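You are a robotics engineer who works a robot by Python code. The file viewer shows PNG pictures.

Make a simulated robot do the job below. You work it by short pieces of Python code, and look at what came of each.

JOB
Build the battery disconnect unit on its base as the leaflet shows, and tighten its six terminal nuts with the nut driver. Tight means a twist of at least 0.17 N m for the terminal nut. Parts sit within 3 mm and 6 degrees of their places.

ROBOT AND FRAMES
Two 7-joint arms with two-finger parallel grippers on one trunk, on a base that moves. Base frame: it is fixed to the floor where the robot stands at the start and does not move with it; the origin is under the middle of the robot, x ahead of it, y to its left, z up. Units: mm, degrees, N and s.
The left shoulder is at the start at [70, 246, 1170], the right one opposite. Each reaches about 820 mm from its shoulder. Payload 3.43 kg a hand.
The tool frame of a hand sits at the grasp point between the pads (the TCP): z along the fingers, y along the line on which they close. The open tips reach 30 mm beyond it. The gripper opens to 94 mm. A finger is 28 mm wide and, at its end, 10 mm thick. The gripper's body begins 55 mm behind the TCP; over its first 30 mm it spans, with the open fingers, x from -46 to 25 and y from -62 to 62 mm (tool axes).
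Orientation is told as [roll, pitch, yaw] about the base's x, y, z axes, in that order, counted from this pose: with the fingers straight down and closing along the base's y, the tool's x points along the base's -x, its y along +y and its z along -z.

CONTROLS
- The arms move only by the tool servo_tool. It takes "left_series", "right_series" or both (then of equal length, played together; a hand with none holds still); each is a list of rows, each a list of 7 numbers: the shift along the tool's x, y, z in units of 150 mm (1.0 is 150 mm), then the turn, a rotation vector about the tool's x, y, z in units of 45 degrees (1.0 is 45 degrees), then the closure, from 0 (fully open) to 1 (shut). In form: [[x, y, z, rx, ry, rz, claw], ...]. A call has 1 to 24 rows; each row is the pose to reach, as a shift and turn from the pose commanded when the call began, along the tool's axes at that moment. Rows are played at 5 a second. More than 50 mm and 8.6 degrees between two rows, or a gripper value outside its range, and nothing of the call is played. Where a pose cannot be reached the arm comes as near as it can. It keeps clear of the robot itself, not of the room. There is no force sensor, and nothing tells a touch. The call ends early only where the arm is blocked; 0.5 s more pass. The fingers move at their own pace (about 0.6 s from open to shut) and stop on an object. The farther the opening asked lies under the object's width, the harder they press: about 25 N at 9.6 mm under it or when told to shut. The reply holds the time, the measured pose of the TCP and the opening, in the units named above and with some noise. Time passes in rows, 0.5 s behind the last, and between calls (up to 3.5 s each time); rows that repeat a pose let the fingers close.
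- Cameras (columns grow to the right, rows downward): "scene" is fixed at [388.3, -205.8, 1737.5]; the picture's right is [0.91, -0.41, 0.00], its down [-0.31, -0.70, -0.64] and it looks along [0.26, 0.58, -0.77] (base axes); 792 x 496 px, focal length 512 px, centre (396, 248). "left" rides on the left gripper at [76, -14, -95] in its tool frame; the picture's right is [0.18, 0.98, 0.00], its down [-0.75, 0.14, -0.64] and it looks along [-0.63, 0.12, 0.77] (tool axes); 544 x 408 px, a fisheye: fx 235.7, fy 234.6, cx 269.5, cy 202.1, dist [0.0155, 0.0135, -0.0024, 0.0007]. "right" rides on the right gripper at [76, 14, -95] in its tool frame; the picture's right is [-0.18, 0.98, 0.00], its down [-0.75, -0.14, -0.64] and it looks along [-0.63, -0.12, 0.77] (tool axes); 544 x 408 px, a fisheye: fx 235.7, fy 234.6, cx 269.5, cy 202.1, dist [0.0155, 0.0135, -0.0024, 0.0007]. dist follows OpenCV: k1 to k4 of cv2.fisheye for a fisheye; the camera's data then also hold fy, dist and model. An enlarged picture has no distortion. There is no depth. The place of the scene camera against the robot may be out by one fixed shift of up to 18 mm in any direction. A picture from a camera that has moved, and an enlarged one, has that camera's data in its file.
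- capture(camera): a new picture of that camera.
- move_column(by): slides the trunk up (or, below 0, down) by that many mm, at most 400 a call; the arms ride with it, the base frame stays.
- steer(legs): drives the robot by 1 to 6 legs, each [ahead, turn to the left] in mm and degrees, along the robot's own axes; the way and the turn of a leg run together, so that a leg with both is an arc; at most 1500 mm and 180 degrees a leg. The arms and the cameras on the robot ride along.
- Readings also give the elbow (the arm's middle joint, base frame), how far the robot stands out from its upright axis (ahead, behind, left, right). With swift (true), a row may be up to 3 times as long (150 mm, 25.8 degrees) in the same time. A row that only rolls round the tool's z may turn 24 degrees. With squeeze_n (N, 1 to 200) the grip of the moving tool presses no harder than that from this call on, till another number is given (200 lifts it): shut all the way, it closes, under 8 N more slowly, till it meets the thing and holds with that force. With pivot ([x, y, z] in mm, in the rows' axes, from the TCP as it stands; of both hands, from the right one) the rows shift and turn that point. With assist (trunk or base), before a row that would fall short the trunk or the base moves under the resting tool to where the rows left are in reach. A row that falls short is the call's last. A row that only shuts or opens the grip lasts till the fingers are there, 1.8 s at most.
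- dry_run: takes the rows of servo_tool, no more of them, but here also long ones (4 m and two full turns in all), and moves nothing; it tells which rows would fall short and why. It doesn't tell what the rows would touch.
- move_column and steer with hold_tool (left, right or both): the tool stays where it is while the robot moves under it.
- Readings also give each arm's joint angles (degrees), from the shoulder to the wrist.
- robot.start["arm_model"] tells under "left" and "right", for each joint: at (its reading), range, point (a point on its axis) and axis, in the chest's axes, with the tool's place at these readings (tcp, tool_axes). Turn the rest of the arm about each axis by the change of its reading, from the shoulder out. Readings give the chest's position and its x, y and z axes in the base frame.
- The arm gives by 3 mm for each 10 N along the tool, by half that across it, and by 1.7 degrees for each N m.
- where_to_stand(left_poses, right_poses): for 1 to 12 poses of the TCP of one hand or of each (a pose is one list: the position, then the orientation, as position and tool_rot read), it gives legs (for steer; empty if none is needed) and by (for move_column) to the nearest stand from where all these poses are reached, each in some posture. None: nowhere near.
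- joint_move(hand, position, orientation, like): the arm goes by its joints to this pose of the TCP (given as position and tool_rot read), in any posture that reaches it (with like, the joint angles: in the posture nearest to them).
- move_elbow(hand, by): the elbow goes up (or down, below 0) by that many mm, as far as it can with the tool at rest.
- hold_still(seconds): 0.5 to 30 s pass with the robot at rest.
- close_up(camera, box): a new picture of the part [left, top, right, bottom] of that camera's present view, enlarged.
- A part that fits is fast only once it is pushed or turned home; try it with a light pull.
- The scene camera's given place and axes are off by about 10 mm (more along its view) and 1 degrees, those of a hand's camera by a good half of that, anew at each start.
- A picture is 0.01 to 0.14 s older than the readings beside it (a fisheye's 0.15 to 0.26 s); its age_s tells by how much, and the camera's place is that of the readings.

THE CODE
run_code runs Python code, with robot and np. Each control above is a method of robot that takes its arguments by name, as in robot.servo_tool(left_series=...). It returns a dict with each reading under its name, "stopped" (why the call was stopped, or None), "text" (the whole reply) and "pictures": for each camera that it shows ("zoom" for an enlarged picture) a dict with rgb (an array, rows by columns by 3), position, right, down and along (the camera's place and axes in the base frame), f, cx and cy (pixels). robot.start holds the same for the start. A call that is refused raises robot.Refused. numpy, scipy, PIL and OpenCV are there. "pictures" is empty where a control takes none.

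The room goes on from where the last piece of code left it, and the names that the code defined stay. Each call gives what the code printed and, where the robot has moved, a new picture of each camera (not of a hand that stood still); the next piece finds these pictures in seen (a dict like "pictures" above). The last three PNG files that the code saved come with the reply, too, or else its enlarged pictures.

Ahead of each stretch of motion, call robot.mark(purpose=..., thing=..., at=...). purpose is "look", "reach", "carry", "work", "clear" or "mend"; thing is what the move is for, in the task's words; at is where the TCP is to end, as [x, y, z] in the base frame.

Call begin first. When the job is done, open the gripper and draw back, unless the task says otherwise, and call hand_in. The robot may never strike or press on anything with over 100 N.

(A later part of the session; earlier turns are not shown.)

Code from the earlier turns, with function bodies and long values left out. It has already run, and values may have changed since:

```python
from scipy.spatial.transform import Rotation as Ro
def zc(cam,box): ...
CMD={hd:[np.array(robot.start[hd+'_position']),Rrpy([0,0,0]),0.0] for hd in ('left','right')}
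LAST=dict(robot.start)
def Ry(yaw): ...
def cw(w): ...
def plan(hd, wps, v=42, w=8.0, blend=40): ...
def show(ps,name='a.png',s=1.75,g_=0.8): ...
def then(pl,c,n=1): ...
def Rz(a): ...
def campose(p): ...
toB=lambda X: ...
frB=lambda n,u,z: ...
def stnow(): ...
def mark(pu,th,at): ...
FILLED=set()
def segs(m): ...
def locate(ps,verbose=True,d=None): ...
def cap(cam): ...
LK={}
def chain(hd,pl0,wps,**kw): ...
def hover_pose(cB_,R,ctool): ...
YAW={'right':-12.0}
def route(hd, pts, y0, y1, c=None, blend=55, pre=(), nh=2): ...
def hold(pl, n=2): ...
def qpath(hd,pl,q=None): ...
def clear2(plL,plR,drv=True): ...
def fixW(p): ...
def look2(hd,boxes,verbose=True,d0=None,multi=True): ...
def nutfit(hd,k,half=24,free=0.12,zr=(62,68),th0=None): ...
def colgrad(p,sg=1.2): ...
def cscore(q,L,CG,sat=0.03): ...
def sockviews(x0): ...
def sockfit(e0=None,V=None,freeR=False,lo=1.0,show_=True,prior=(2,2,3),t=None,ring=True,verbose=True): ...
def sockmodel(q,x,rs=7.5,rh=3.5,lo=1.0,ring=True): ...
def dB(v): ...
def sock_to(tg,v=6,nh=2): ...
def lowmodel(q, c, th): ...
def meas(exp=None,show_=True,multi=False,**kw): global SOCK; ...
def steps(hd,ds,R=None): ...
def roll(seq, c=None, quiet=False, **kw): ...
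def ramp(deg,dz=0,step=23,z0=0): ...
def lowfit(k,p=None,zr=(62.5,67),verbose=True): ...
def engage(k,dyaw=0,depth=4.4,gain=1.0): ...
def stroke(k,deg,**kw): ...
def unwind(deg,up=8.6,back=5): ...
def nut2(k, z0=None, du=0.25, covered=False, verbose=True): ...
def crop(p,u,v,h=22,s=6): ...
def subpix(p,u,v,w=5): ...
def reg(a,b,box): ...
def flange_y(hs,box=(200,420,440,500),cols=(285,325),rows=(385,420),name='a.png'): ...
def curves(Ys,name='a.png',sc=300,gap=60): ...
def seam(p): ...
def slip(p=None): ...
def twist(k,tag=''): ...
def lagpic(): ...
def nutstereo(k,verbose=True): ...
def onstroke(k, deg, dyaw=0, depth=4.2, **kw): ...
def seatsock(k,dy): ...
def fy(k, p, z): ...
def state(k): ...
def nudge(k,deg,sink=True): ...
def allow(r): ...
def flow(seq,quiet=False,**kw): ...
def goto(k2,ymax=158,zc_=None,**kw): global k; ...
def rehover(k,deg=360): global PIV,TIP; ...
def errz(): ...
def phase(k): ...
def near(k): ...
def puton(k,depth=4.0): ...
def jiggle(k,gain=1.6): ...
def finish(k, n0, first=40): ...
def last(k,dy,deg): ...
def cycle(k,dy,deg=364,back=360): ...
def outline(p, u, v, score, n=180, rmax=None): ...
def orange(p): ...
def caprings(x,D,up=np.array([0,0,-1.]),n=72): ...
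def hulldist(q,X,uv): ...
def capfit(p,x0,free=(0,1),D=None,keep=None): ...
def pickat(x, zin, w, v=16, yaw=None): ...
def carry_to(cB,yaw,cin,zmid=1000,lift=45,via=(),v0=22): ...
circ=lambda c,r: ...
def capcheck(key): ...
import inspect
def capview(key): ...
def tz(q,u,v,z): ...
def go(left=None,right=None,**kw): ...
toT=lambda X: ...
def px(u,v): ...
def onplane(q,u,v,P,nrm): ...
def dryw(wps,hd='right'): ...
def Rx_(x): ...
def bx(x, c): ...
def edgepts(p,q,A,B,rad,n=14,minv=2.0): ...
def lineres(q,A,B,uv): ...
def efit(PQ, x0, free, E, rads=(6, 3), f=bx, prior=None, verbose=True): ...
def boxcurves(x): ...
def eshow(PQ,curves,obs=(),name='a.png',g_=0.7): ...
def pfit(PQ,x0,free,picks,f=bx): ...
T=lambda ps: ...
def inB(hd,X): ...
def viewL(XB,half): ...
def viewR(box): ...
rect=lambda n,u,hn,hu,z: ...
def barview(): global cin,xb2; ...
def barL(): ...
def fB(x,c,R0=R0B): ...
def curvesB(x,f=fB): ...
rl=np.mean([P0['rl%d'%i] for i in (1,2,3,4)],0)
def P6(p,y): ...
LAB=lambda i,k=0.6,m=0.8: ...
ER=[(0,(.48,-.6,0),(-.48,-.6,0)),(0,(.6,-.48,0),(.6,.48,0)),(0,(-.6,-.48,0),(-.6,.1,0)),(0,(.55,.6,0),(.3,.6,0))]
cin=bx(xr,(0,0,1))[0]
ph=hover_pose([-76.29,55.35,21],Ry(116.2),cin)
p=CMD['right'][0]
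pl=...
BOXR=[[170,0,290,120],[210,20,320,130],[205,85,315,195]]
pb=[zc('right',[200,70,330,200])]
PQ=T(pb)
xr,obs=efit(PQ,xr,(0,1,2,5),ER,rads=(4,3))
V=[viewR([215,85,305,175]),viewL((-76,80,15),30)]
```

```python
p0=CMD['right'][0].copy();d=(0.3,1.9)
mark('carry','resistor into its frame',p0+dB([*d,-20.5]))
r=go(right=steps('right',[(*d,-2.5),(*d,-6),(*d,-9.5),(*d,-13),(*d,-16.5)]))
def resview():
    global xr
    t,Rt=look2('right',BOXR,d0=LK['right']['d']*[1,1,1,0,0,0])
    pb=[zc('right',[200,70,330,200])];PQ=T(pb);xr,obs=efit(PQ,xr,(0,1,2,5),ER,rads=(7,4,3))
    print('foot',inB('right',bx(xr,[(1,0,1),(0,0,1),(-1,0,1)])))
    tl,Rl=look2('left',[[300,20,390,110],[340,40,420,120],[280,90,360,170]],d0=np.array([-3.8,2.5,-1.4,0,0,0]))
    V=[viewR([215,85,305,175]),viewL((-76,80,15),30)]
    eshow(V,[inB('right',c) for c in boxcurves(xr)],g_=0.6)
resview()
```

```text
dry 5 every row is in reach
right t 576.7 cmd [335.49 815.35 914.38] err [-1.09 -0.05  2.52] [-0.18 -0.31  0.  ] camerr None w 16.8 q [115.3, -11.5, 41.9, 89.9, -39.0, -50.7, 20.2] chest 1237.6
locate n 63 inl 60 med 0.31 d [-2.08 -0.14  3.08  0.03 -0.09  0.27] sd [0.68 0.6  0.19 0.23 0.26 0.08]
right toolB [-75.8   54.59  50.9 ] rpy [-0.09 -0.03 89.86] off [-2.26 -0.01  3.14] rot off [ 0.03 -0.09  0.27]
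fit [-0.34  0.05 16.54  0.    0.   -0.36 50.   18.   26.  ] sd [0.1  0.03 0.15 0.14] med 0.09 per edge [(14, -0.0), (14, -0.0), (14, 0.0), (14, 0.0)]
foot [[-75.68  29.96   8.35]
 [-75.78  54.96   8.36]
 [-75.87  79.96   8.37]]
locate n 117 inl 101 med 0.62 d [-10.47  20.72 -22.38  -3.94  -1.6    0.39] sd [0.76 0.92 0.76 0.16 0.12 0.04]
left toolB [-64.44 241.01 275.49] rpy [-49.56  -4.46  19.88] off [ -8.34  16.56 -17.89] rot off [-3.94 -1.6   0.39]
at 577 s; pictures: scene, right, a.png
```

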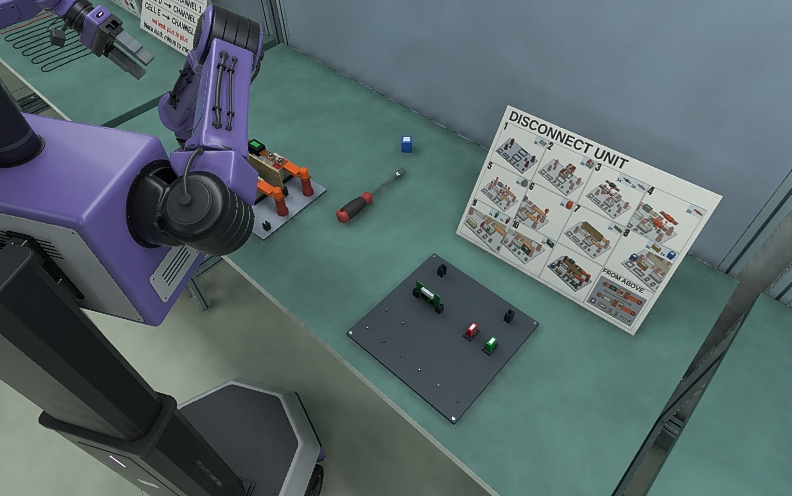

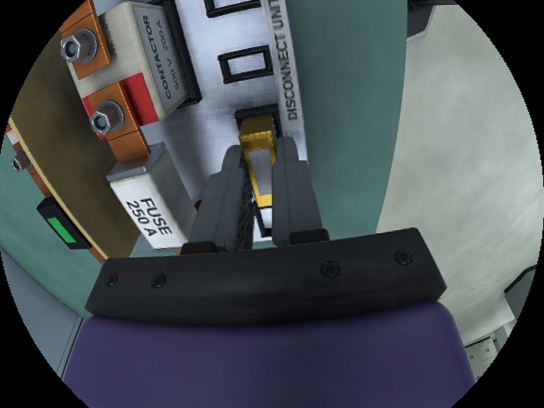

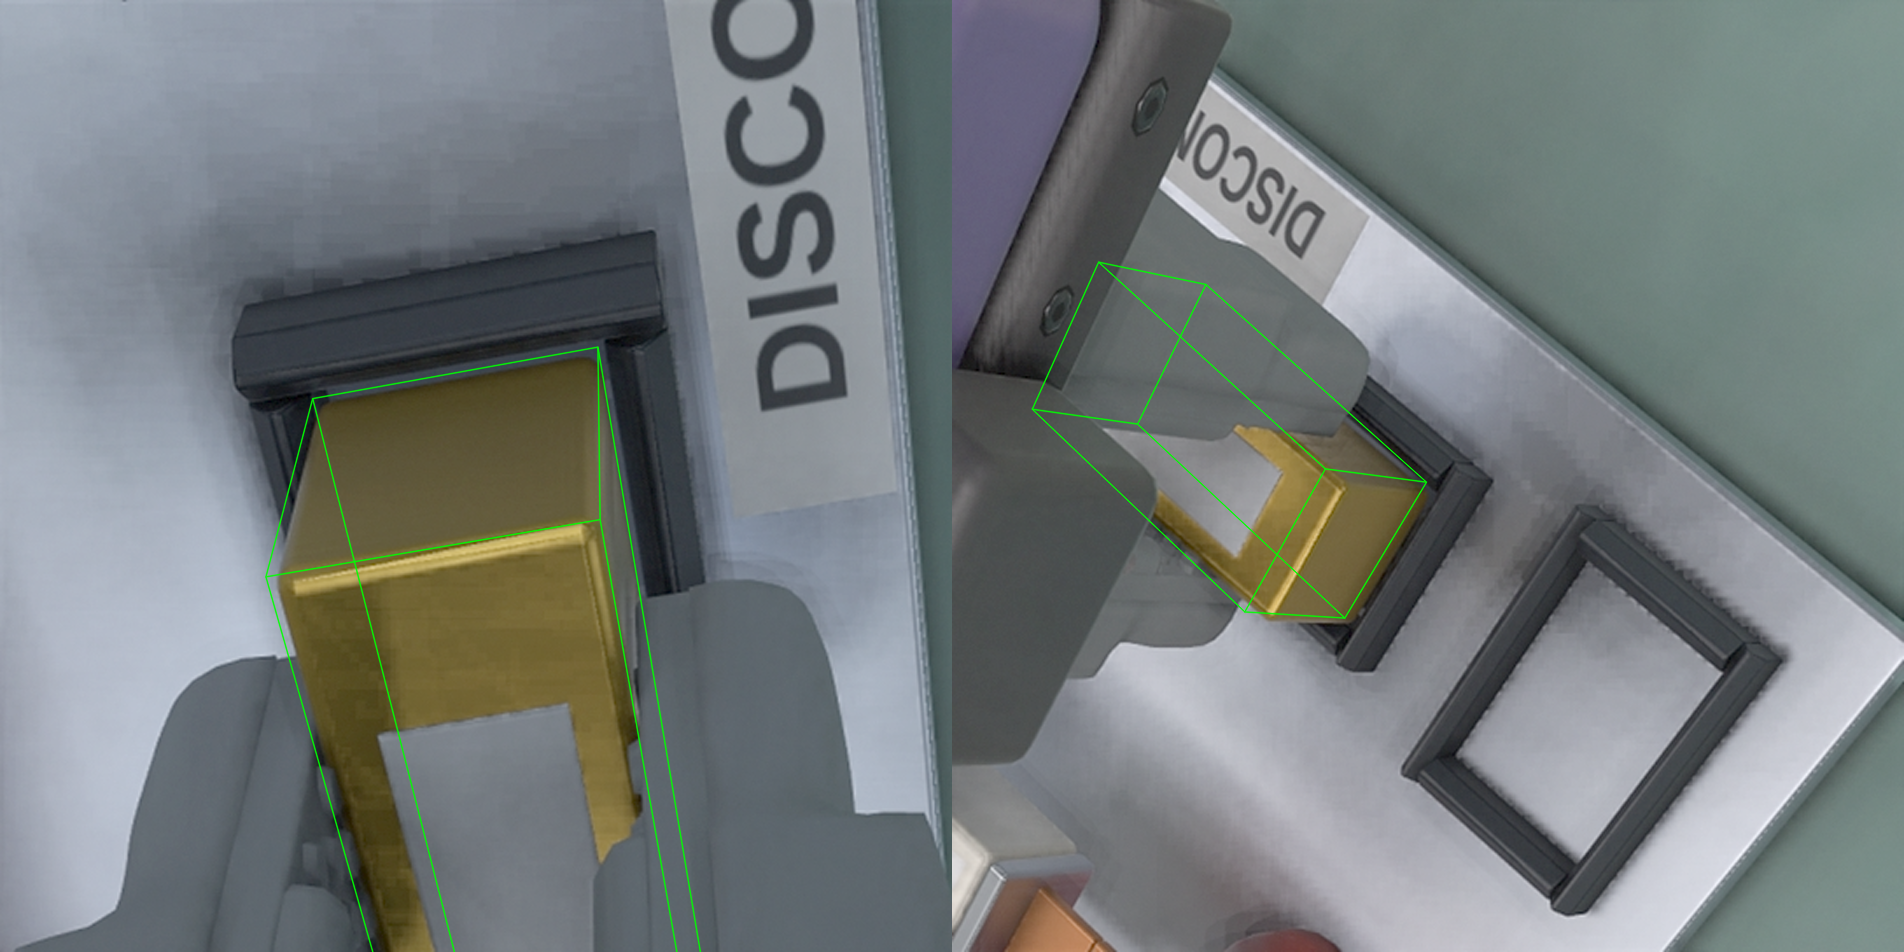

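```python
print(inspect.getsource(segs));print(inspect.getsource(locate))
tl,Rl=look2('left',[[340,40,420,120],[280,90,360,170],[320,60,400,140]],d0=np.array([-3.8,2.5,-1.4,0,0,0]),multi=False)
t,Rt=look2('right',BOXR,d0=np.array([-2,0,3,0,0,0]))
V=[viewR([232,95,284,147]),viewL((-76,80,10),13)]
eshow(V,[],g_=0.45)
```

```text
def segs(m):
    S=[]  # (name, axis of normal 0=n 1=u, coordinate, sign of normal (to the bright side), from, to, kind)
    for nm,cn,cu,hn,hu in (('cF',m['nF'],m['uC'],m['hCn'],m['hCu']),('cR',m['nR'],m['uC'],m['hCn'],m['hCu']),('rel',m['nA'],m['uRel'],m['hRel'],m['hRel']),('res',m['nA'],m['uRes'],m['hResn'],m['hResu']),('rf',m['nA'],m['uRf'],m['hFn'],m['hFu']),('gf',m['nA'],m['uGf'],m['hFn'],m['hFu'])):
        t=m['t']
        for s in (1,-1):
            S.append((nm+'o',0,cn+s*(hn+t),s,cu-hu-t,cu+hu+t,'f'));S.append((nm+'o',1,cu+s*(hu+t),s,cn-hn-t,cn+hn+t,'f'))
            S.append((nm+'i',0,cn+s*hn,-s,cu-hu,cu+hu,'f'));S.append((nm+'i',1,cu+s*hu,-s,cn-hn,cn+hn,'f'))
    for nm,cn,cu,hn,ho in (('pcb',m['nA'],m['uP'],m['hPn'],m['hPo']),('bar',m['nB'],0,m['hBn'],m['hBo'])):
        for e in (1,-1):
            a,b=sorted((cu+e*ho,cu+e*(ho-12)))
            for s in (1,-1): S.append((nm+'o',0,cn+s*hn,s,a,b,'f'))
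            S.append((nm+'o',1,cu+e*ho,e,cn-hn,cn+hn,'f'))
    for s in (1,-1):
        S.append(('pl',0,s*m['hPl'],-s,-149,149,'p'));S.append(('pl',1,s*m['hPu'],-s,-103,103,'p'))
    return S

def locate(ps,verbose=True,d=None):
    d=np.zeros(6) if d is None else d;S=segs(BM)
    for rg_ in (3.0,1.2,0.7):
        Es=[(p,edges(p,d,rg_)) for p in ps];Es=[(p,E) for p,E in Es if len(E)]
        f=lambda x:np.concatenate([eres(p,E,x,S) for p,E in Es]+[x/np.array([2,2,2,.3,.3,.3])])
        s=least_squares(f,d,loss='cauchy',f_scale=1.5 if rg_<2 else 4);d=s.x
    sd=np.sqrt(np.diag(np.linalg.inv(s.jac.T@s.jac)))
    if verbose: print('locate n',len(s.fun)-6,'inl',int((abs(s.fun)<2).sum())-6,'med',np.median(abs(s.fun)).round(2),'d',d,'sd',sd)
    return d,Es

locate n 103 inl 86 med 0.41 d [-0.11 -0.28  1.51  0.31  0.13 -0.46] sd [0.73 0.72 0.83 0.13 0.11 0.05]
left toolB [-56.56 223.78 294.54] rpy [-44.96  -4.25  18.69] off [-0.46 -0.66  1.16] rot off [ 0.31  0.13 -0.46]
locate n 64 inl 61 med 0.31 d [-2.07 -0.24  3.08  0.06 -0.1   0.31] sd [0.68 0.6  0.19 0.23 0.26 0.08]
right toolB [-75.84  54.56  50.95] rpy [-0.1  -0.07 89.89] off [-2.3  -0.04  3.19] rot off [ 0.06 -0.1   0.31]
at 577 s; pictures: a.png
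```

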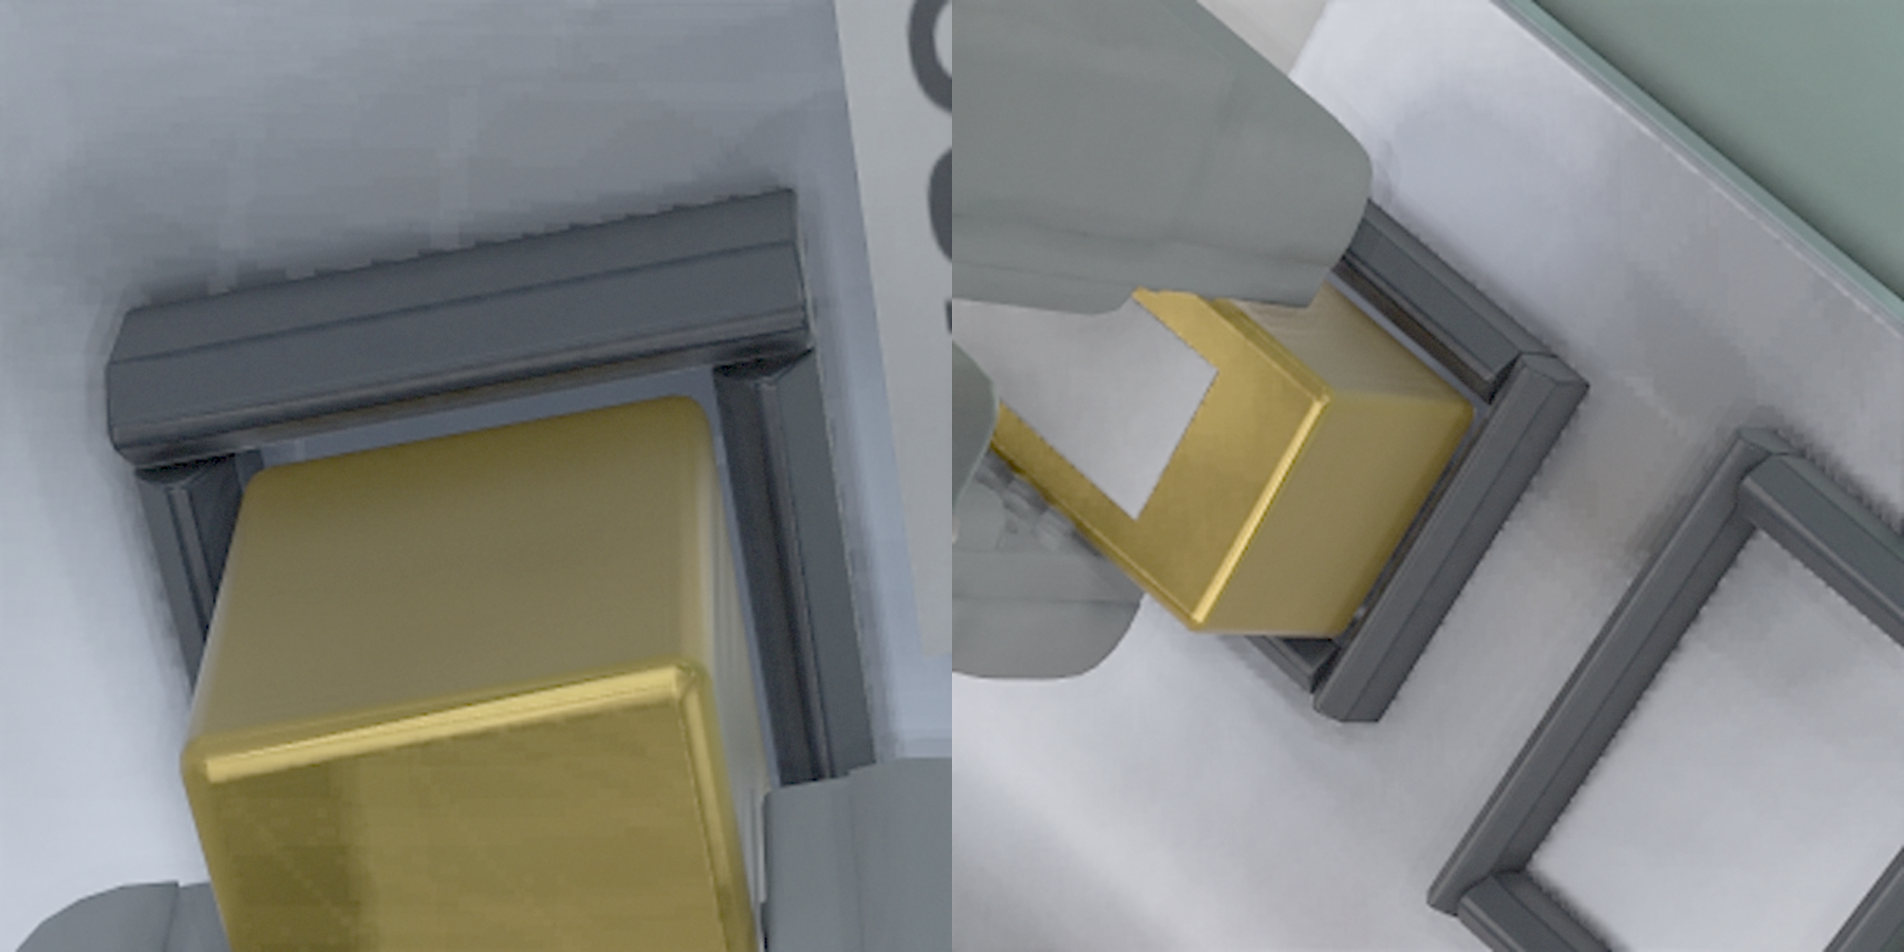

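```python
mark('work','press resistor home',CMD['right'][0]+[0,0,-5])
r=go(right=steps('right',[(-0.2,0.2,-2.6),(-0.2,0.2,-5)]))
def resview():
    global xr
    t,Rt=look2('right',BOXR,d0=np.array([-2,0,LAST['right_position'][2]-CMD['right'][0][2],0,0,0]))
    pb=[zc('right',[200,70,330,200])];PQ=T(pb);xr,obs=efit(PQ,xr,(0,1,2,5),ER,rads=(7,4,3))
    print('foot',inB('right',bx(xr,[(1,0,1),(0,0,1),(-1,0,1)])))
    V=[viewR([232,95,284,147]),viewL((-76,80,10),13)]
    eshow(V,[],g_=0.45)
resview()
```

```text
dry 2 every row is in reach
right t 577.5 cmd [335.22 815.44 909.38] err [-0.62 -1.14  1.02] [-0.18 -0.31  0.  ] camerr None w 16.8 q [114.8, -11.9, 41.5, 89.6, -39.3, -50.2, 20.2] chest 1237.5
locate n 63 inl 63 med 0.23 d [-1.33 -0.29  3.66  0.01  0.09  0.31] sd [0.63 0.57 0.18 0.23 0.25 0.07]
right toolB [-75.59  54.62  46.41] rpy [ 0.09 -0.01 89.89] off [-1.85 -0.19  3.65] rot off [0.01 0.09 0.31]
fit [-0.36  0.05 16.56  0.    0.   -0.3  50.   18.   26.  ] sd [0.1  0.03 0.15 0.14] med 0.08 per edge [(14, -0.0), (14, -0.0), (14, 0.0), (14, -0.0)]
foot [[-75.62  29.99   3.84]
 [-75.7   54.99   3.85]
 [-75.79  79.99   3.85]]
at 577 s; pictures: scene, right, a.png
```

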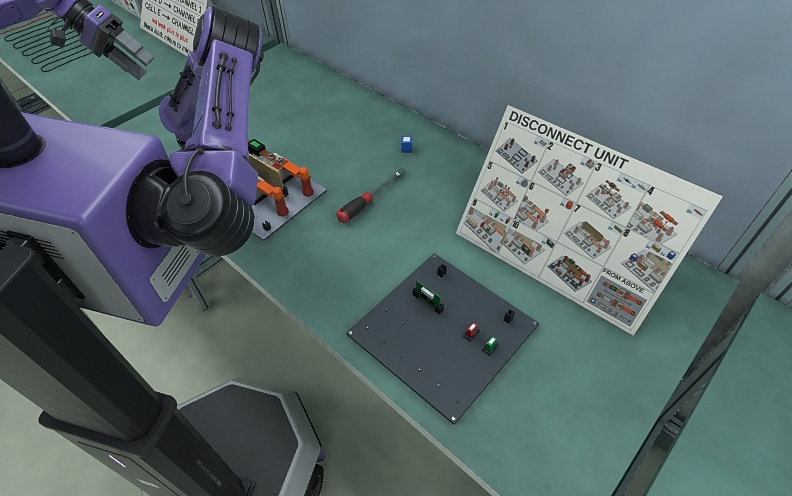

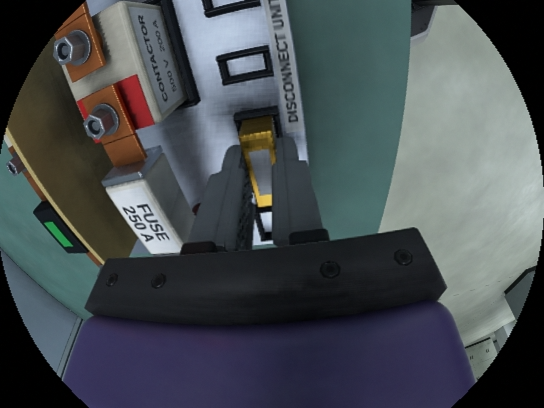

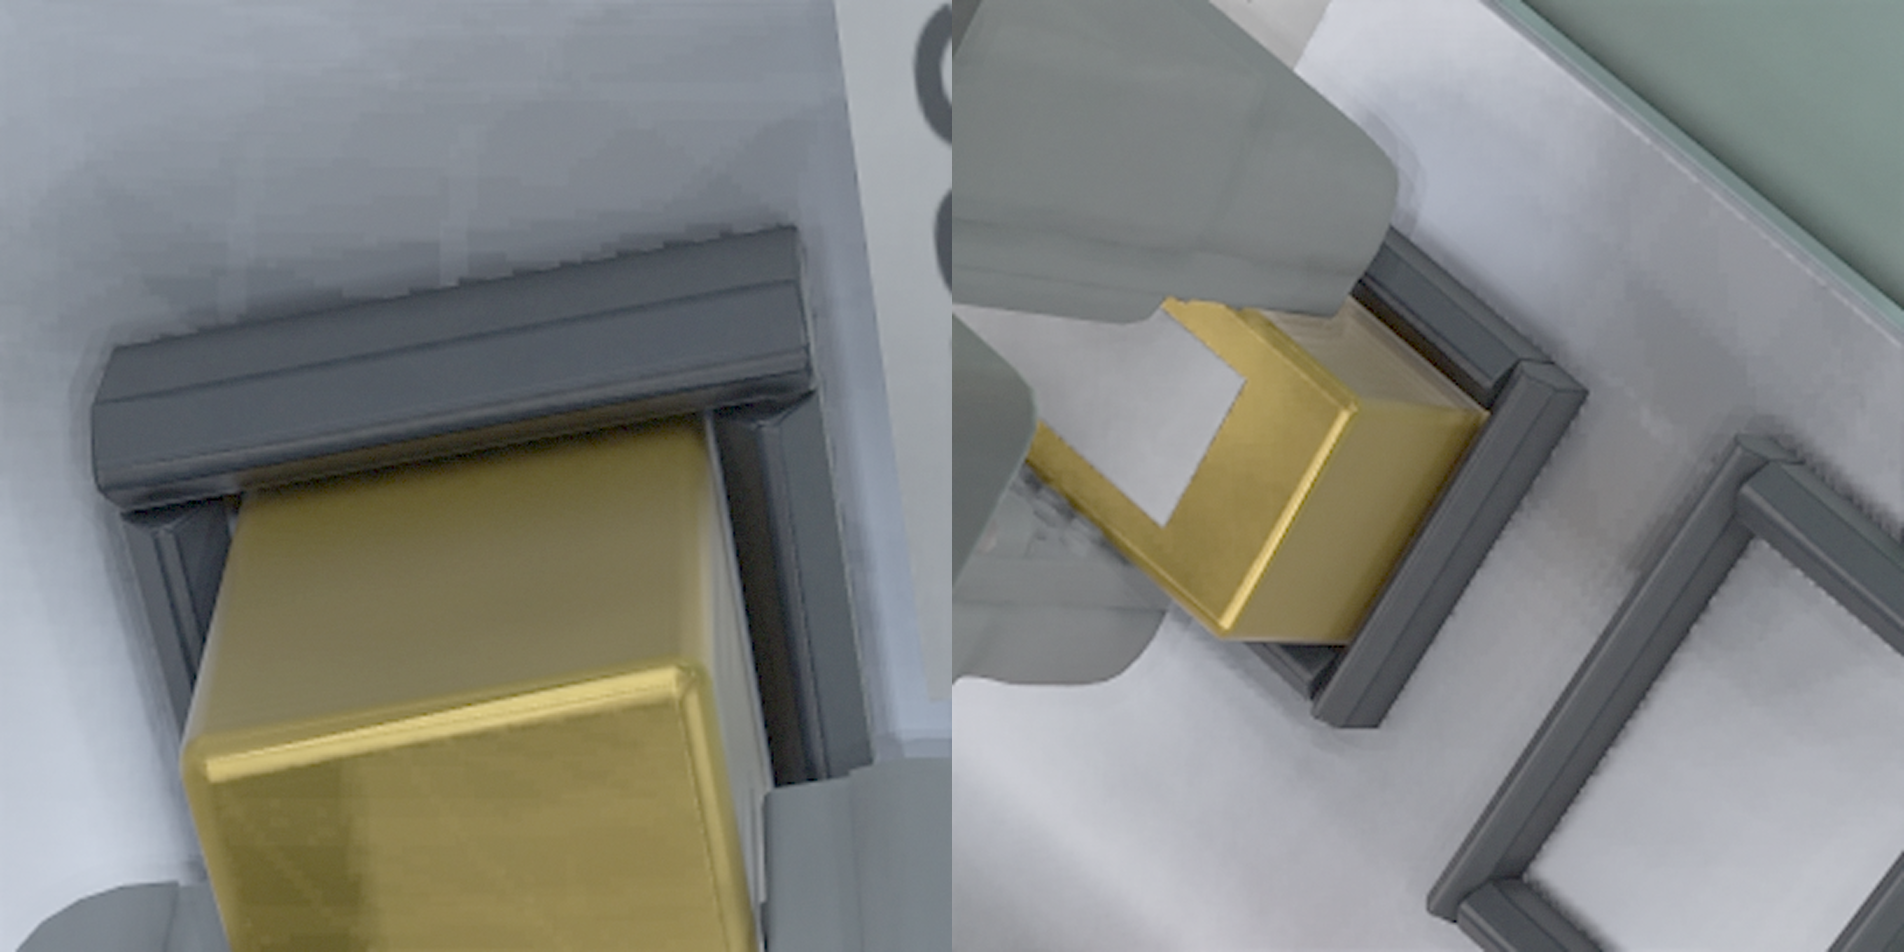

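```python
r=go(right=steps('right',[(0,0,-3),(0,0,-5.5),(0,0,-7.5)]))
resview()
```

```text
dry 3 every row is in reach
right t 578.5 cmd [335.22 815.44 901.88] err [ 0.18 -0.44  7.72] [ 0.09 -0.4   0.2 ] camerr None w 17.2 q [114.5, -12.1, 41.2, 89.2, -39.5, -49.8, 20.0] chest 1236.7
locate n 67 inl 56 med 0.26 d [-1.57  0.15  8.09 -0.16 -0.04  0.39] sd [0.64 0.64 0.18 0.26 0.26 0.08]
right toolB [-75.73  54.81  43.16] rpy [-0.04  0.16 89.97] off [-1.99  0.01  7.91] rot off [-0.16 -0.04  0.39]
fit [-0.23  0.04 16.16  0.    0.   -0.25 50.   18.   26.  ] sd [0.1  0.03 0.16 0.14] med 0.11 per edge [(14, -0.0), (14, -0.1), (14, 0.0), (14, 0.1)]
foot [[-75.64  29.93   1.07]
 [-75.74  54.93   1.  ]
 [-75.83  79.93   0.94]]
at 578 s; pictures: scene, a.png
```

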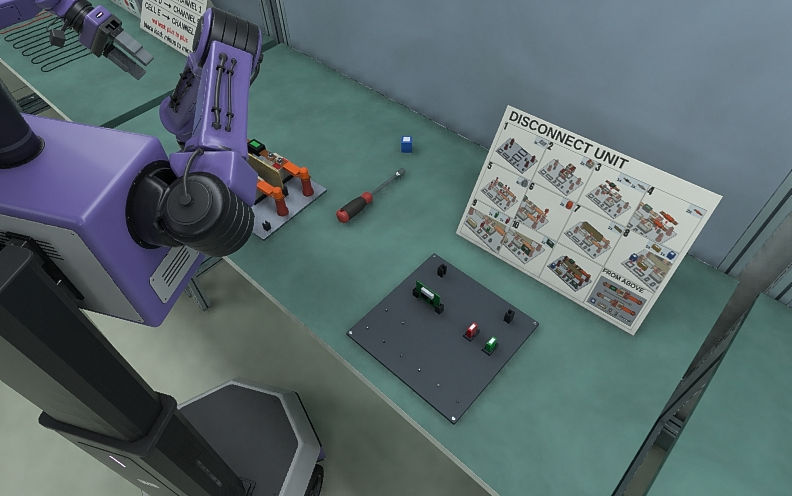

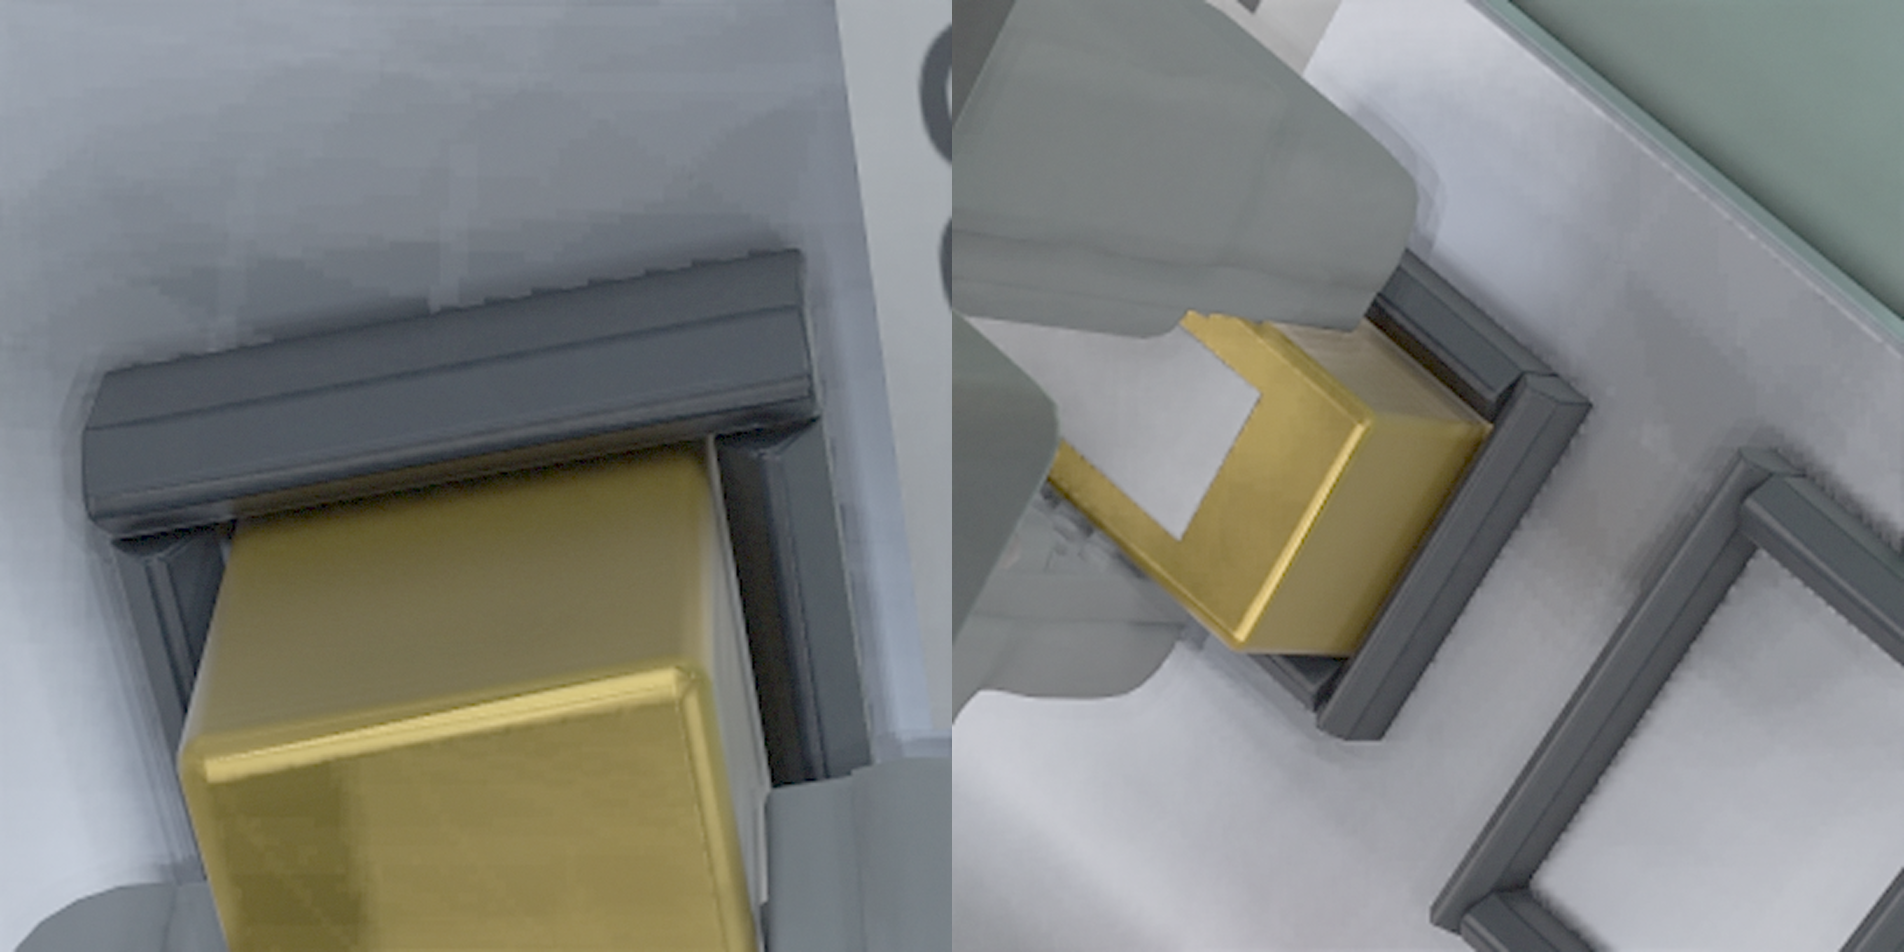

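```python
mark('work','light pull on resistor',CMD['right'][0]+[0,0,10.7])
r=go(right=steps('right',[(0,0,4),(0,0,8),(0,0,10.5),(0,0,10.8)]))
resview()
```

```text
dry 4 every row is in reach
right t 579.3 cmd [335.22 815.44 912.68] err [ 0.28 -0.24 -3.08] [-0.09 -0.27  0.1 ] camerr None w 17.0 q [114.9, -12.0, 41.3, 89.7, -39.3, -49.7, 20.0] chest 1236.1
locate n 63 inl 62 med 0.36 d [-0.97 -0.36 -3.61  0.14  0.2   0.4 ] sd [0.78 0.58 0.19 0.24 0.31 0.08]
right toolB [-75.53  54.79  42.56] rpy [ 0.2  -0.14 89.98] off [-1.79 -0.02 -3.49] rot off [0.14 0.2  0.4 ]
fit [ 0.09  0.06 14.85  0.    0.   -0.28 50.   18.   26.  ] sd [0.1  0.03 0.15 0.14] med 0.11 per edge [(14, -0.1), (14, -0.1), (14, 0.0), (14, 0.0)]
foot [[-75.62  29.8    1.65]
 [-75.74  54.8    1.71]
 [-75.85  79.8    1.77]]
at 579 s; pictures: scene, a.png
```

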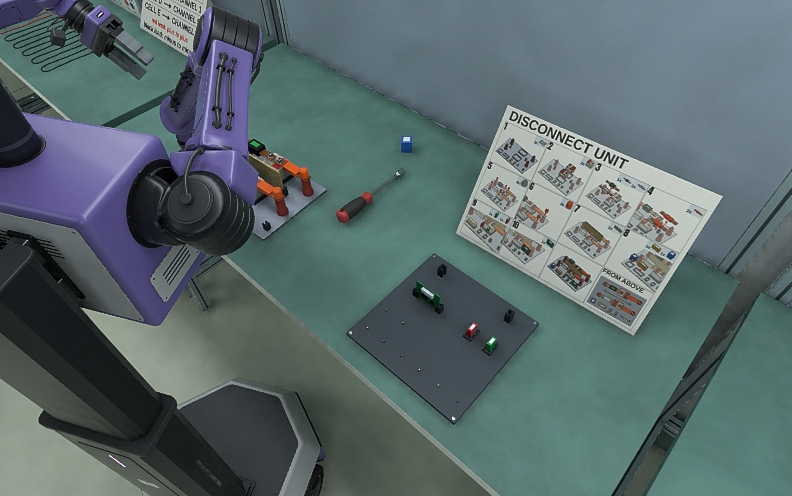

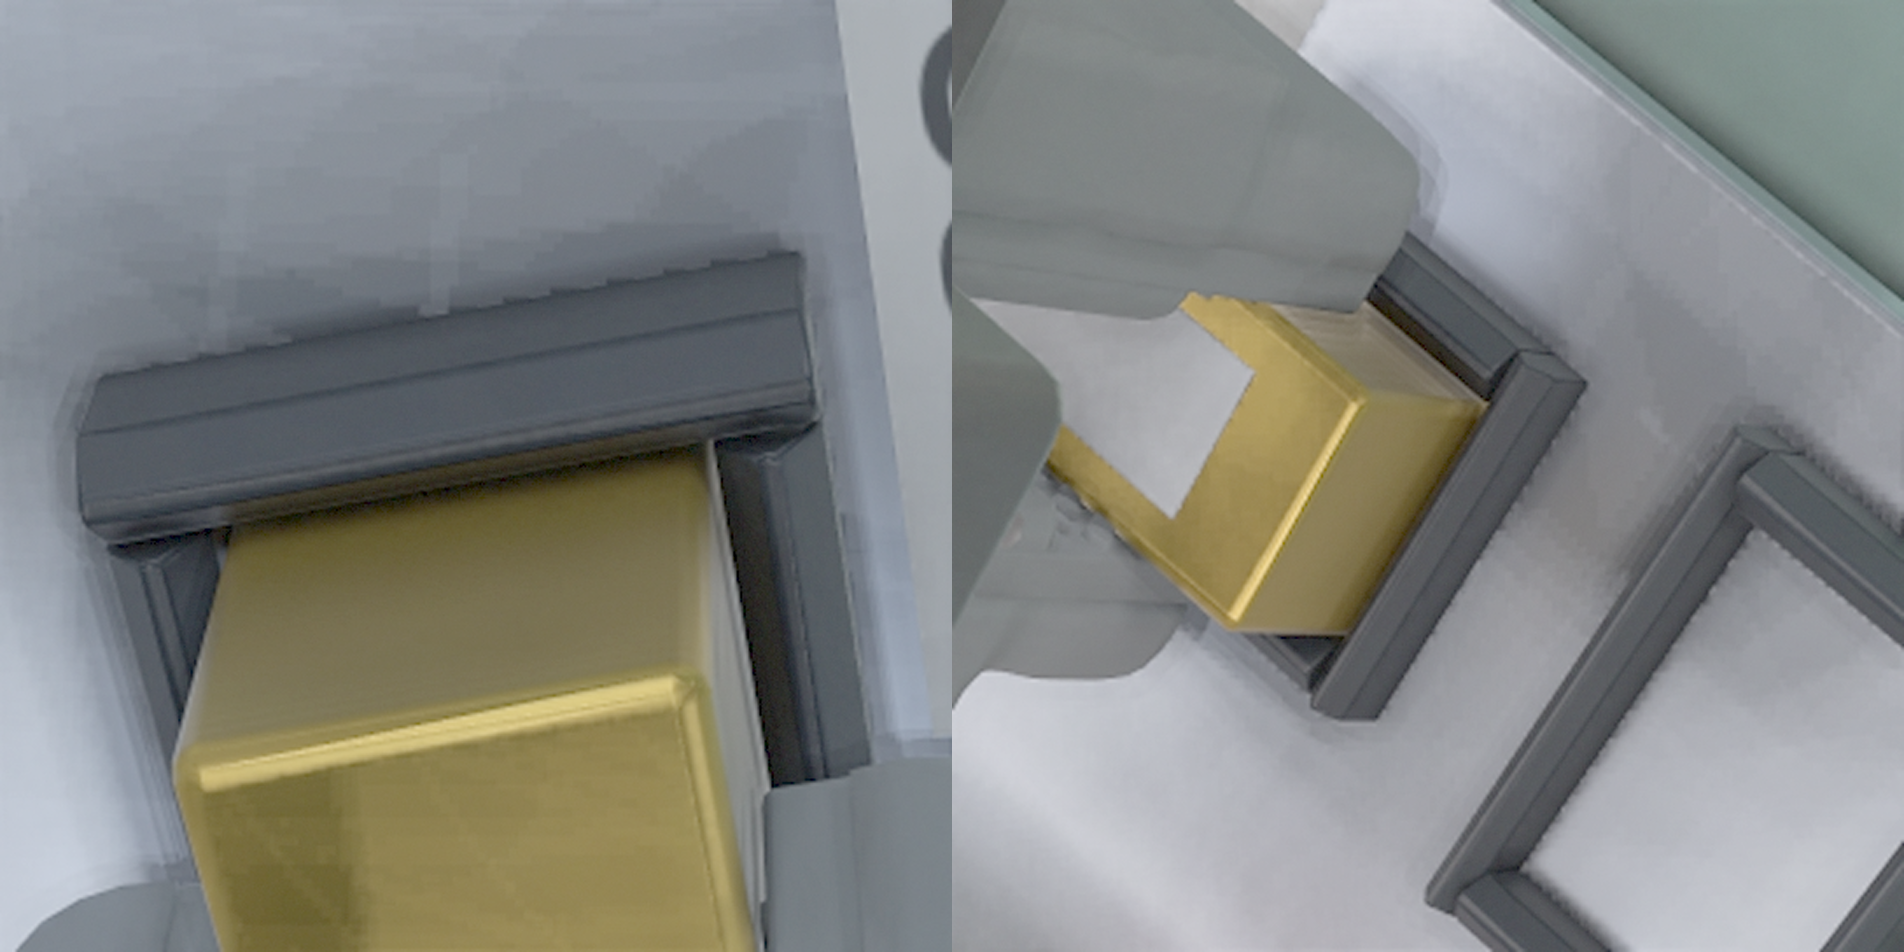

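```python
resview()
print(campose(cap('right'))[0]-CMD['right'][0])
# reach study for the relay with a leaning hand
def Rtilt(yaw,tilt): return Ry(yaw)@Ro.from_rotvec([0,np.radians(tilt),0]).as_matrix()
for tl_ in (25,-25): print(tl_,Rtilt(62.5,tl_)[:,2].round(2))
```

```text
locate n 62 inl 62 med 0.23 d [-1.03 -0.35 -3.61  0.14  0.18  0.36] sd [0.74 0.59 0.19 0.24 0.3  0.08]
right toolB [-75.5   54.79  42.57] rpy [ 0.18 -0.14 89.94] off [-1.76 -0.02 -3.49] rot off [0.14 0.18 0.36]
fit [ 0.09  0.06 14.85  0.    0.   -0.28 50.   18.   26.  ] sd [0.1  0.03 0.15 0.14] med 0.11 per edge [(14, -0.1), (14, -0.1), (14, 0.0), (14, 0.0)]
foot [[-75.59  29.8    1.66]
 [-75.69  54.8    1.72]
 [-75.79  79.8    1.78]]
[-0.01 -0.67 -2.46]
25 [-0.2  -0.37 -0.91]
-25 [ 0.2   0.37 -0.91]
at 579 s; pictures: a.png
```

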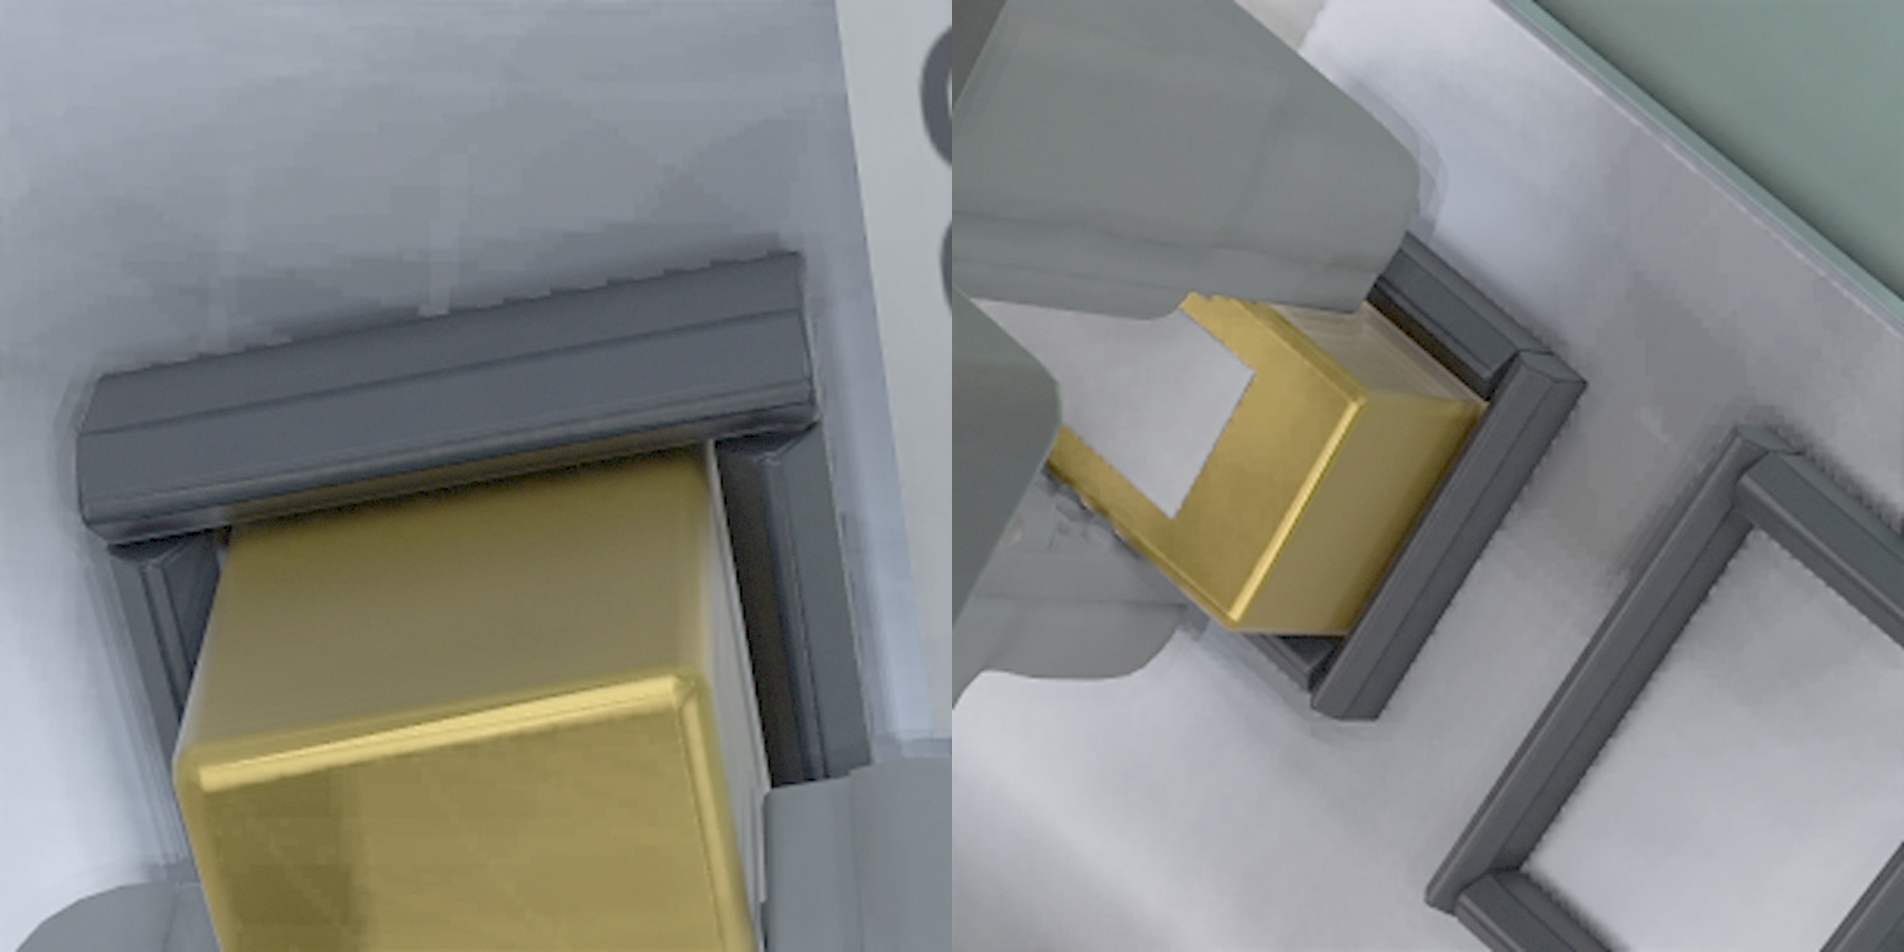

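```python
FILLED.add('res')
def gpose(c,yaw,tilt,back=8,up=13.5): return np.array(c)+[0,0,up]-back*Rz(yaw)[:,0],Rtilt(yaw,-tilt)
p=CMD['right'][0]
cR=rl+[1.5,0.5,0];cP=frB(-76.29+2,118.63,34)
for tilt in (12,16,20,24):
    g,Rg=gpose(cR,62.5,tilt);e,Re=gpose(cP,26.6,tilt)
    w=[(p+[0,0,90],116.2),((520,790,1005),Rtilt(95,-tilt*.4)),((700,770,985),Rtilt(72,-tilt*.9)),(g+[0,0,42],Rg),(g,Rg),(g+[0,0,50],Rg),((680,790,1005),Rtilt(52,-tilt)),((480,830,1015),Rtilt(38,-tilt)),(e+[0,0,95],Re),(e+[0,0,20],Re),(e-[0,0,7],Re)]
    print(tilt,dryw(w))
    st=stnow();pl=plan('right',[(np.array(a,float),Ry(y) if np.isscalar(y) else y,cw(36),45) for a,y in w],w=8.4,blend=5)
    qs=qpath('right',pl);i=int(np.argmin([np.linalg.norm(a[0]-g) for a in pl]));print('  at pick',qs[i][0].round(),round(qs[i][1],1),' end',qs[-1][0].round(),'clear',clear2([tuple(CMD['left'])],pl,False).min())
```

```text
12 every row is in reach
  at pick [ 88.  19.  38.  24. -18. -68.   1.] 0.0  end [110. -23.  44.  77. -49. -59. 125.] clear 27.0
16 every row is in reach
  at pick [ 93.  24.  38.  36. -24. -57.   0.] 0.0  end [109. -23.  46.  78. -56. -62. 131.] clear 32.0
20 every row is in reach
  at pick [ 95.  27.  38.  44. -29. -49.  -0.] 0.0  end [107. -23.  48.  79. -62. -66. 138.] clear 36.0
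24 every row is in reach
  at pick [ 97.  30.  38.  50. -33. -42.  -0.] 0.0  end [105. -22.  49.  79. -67. -71. 144.] clear 41.0
at 579 s; pictures: scene
```

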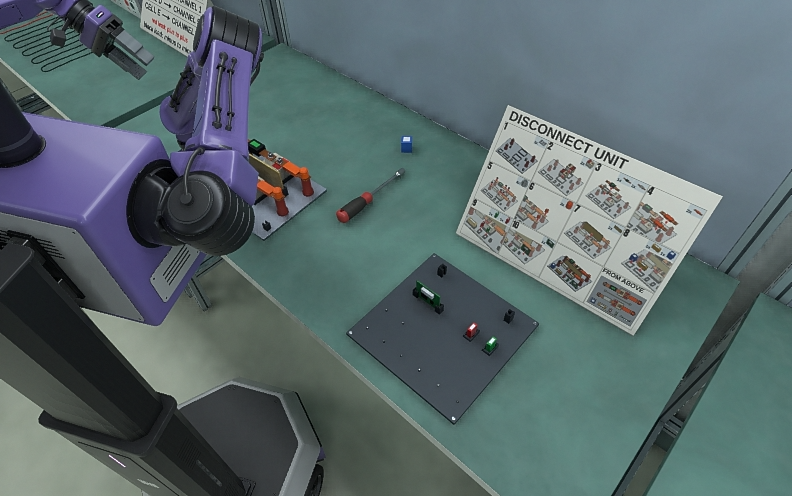

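```python
TILT=16
g,Rg=gpose(cR,62.5,TILT,back=6,up=12.5);e,Re=gpose(cP,116.6,TILT,back=6,up=12.5)
p=CMD['right'][0]+[0,0,-4.2];R0_=CMD['right'][1]
pre=[(p,R0_,1.0),(p,R0_,cw(29)),(p,R0_,cw(29))]
h=g+[0,0,40]
wps=[(p+[0,0,30],R0_,cw(29),24),(p+dB([2,-6,88]),Ry(113),cw(32),36),((520,795,1003),Rtilt(94,-TILT*.4),cw(46),45),((720,772,975),Rtilt(70,-TILT*.88),cw(46),45),(h+[-12,-6,10],Rtilt(63,-TILT),cw(46),38),(h,Rg,cw(46),14)]
pl=hold(chain('right',pre,wps,blend=35,w=8.4),2)
print([toB(a[0]).round() for a in pl])
print(dryw([(a[0],a[1]) for a in pl[3::3]]+[(h,Rg),(g,Rg),(g+[0,0,50],Rg),((680,790,1005),Rtilt(78,-TILT)),((480,830,1015),Rtilt(100,-TILT)),(e+[0,0,95],Re),(e+[0,0,20],Re),(e-[0,0,7],Re)]))
print(clear2([tuple(CMD['left'])],[(e+[0,0,z],Re,cw(36)) for z in (95,60,20,0)],False))
```

```text
[array([-74.,  55.,  42.]), array([-74.,  55.,  42.]), array([-74.,  55.,  42.]), array([-74.,  55.,  49.]), array([-74.,  55.,  70.]), array([-73.,  51., 105.]), array([-53.,  38., 130.]), array([-16.,  15., 132.]), array([ 21.,  -8., 134.]), array([ 58., -31., 135.]), array([ 95., -55., 134.]), array([131., -78., 128.]), array([ 167., -102.,  122.]), array([ 204., -126.,  116.]), array([ 240., -149.,  110.]), array([ 272., -170.,  103.]), array([ 302., -190.,   96.]), array([ 333., -209.,   89.]), array([ 343., -210.,   82.]), array([ 346., -210.,   80.]), array([ 347., -210.,   79.]), array([ 347., -210.,   79.])]
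every row is in reach
[61. 71. 82. 87.]
at 579 s; pictures: scene
```

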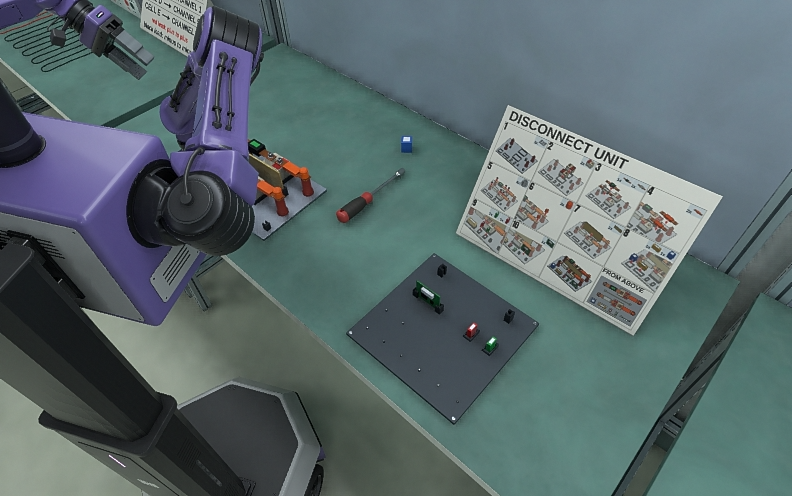

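```python
mark('reach','relay',h)
r=go(right=pl);YAW['right']=62.5
pb=[zc('right',[195,55,335,195])];PQ=T(pb)
def intoolbox(c,yaw,dims):
    p,R,_=CMD['right'];return np.array([*(R.T@(np.array(c)-p)),*np.degrees(Ro.from_matrix(R.T@Ry(yaw)).as_rotvec()),*dims])
xl=intoolbox(cR,62.5,(28,28,34));print(xl);eshow(PQ,boxcurves(xl))
```

```text
dry 22 every row is in reach
right t 584.1 cmd [830.01 766.99 945.85] err [-0.41  1.31 -0.05] [-0.18 -0.12  0.15] camerr None w 46.0 q [96.8, 24.9, 36.5, 39.7, -24.3, -58.7, 2.4] chest 1238.0
[ 8.7   0.   52.12 -0.   16.    0.   28.   28.   34.  ]
at 584 s; pictures: scene, right, a.png
```

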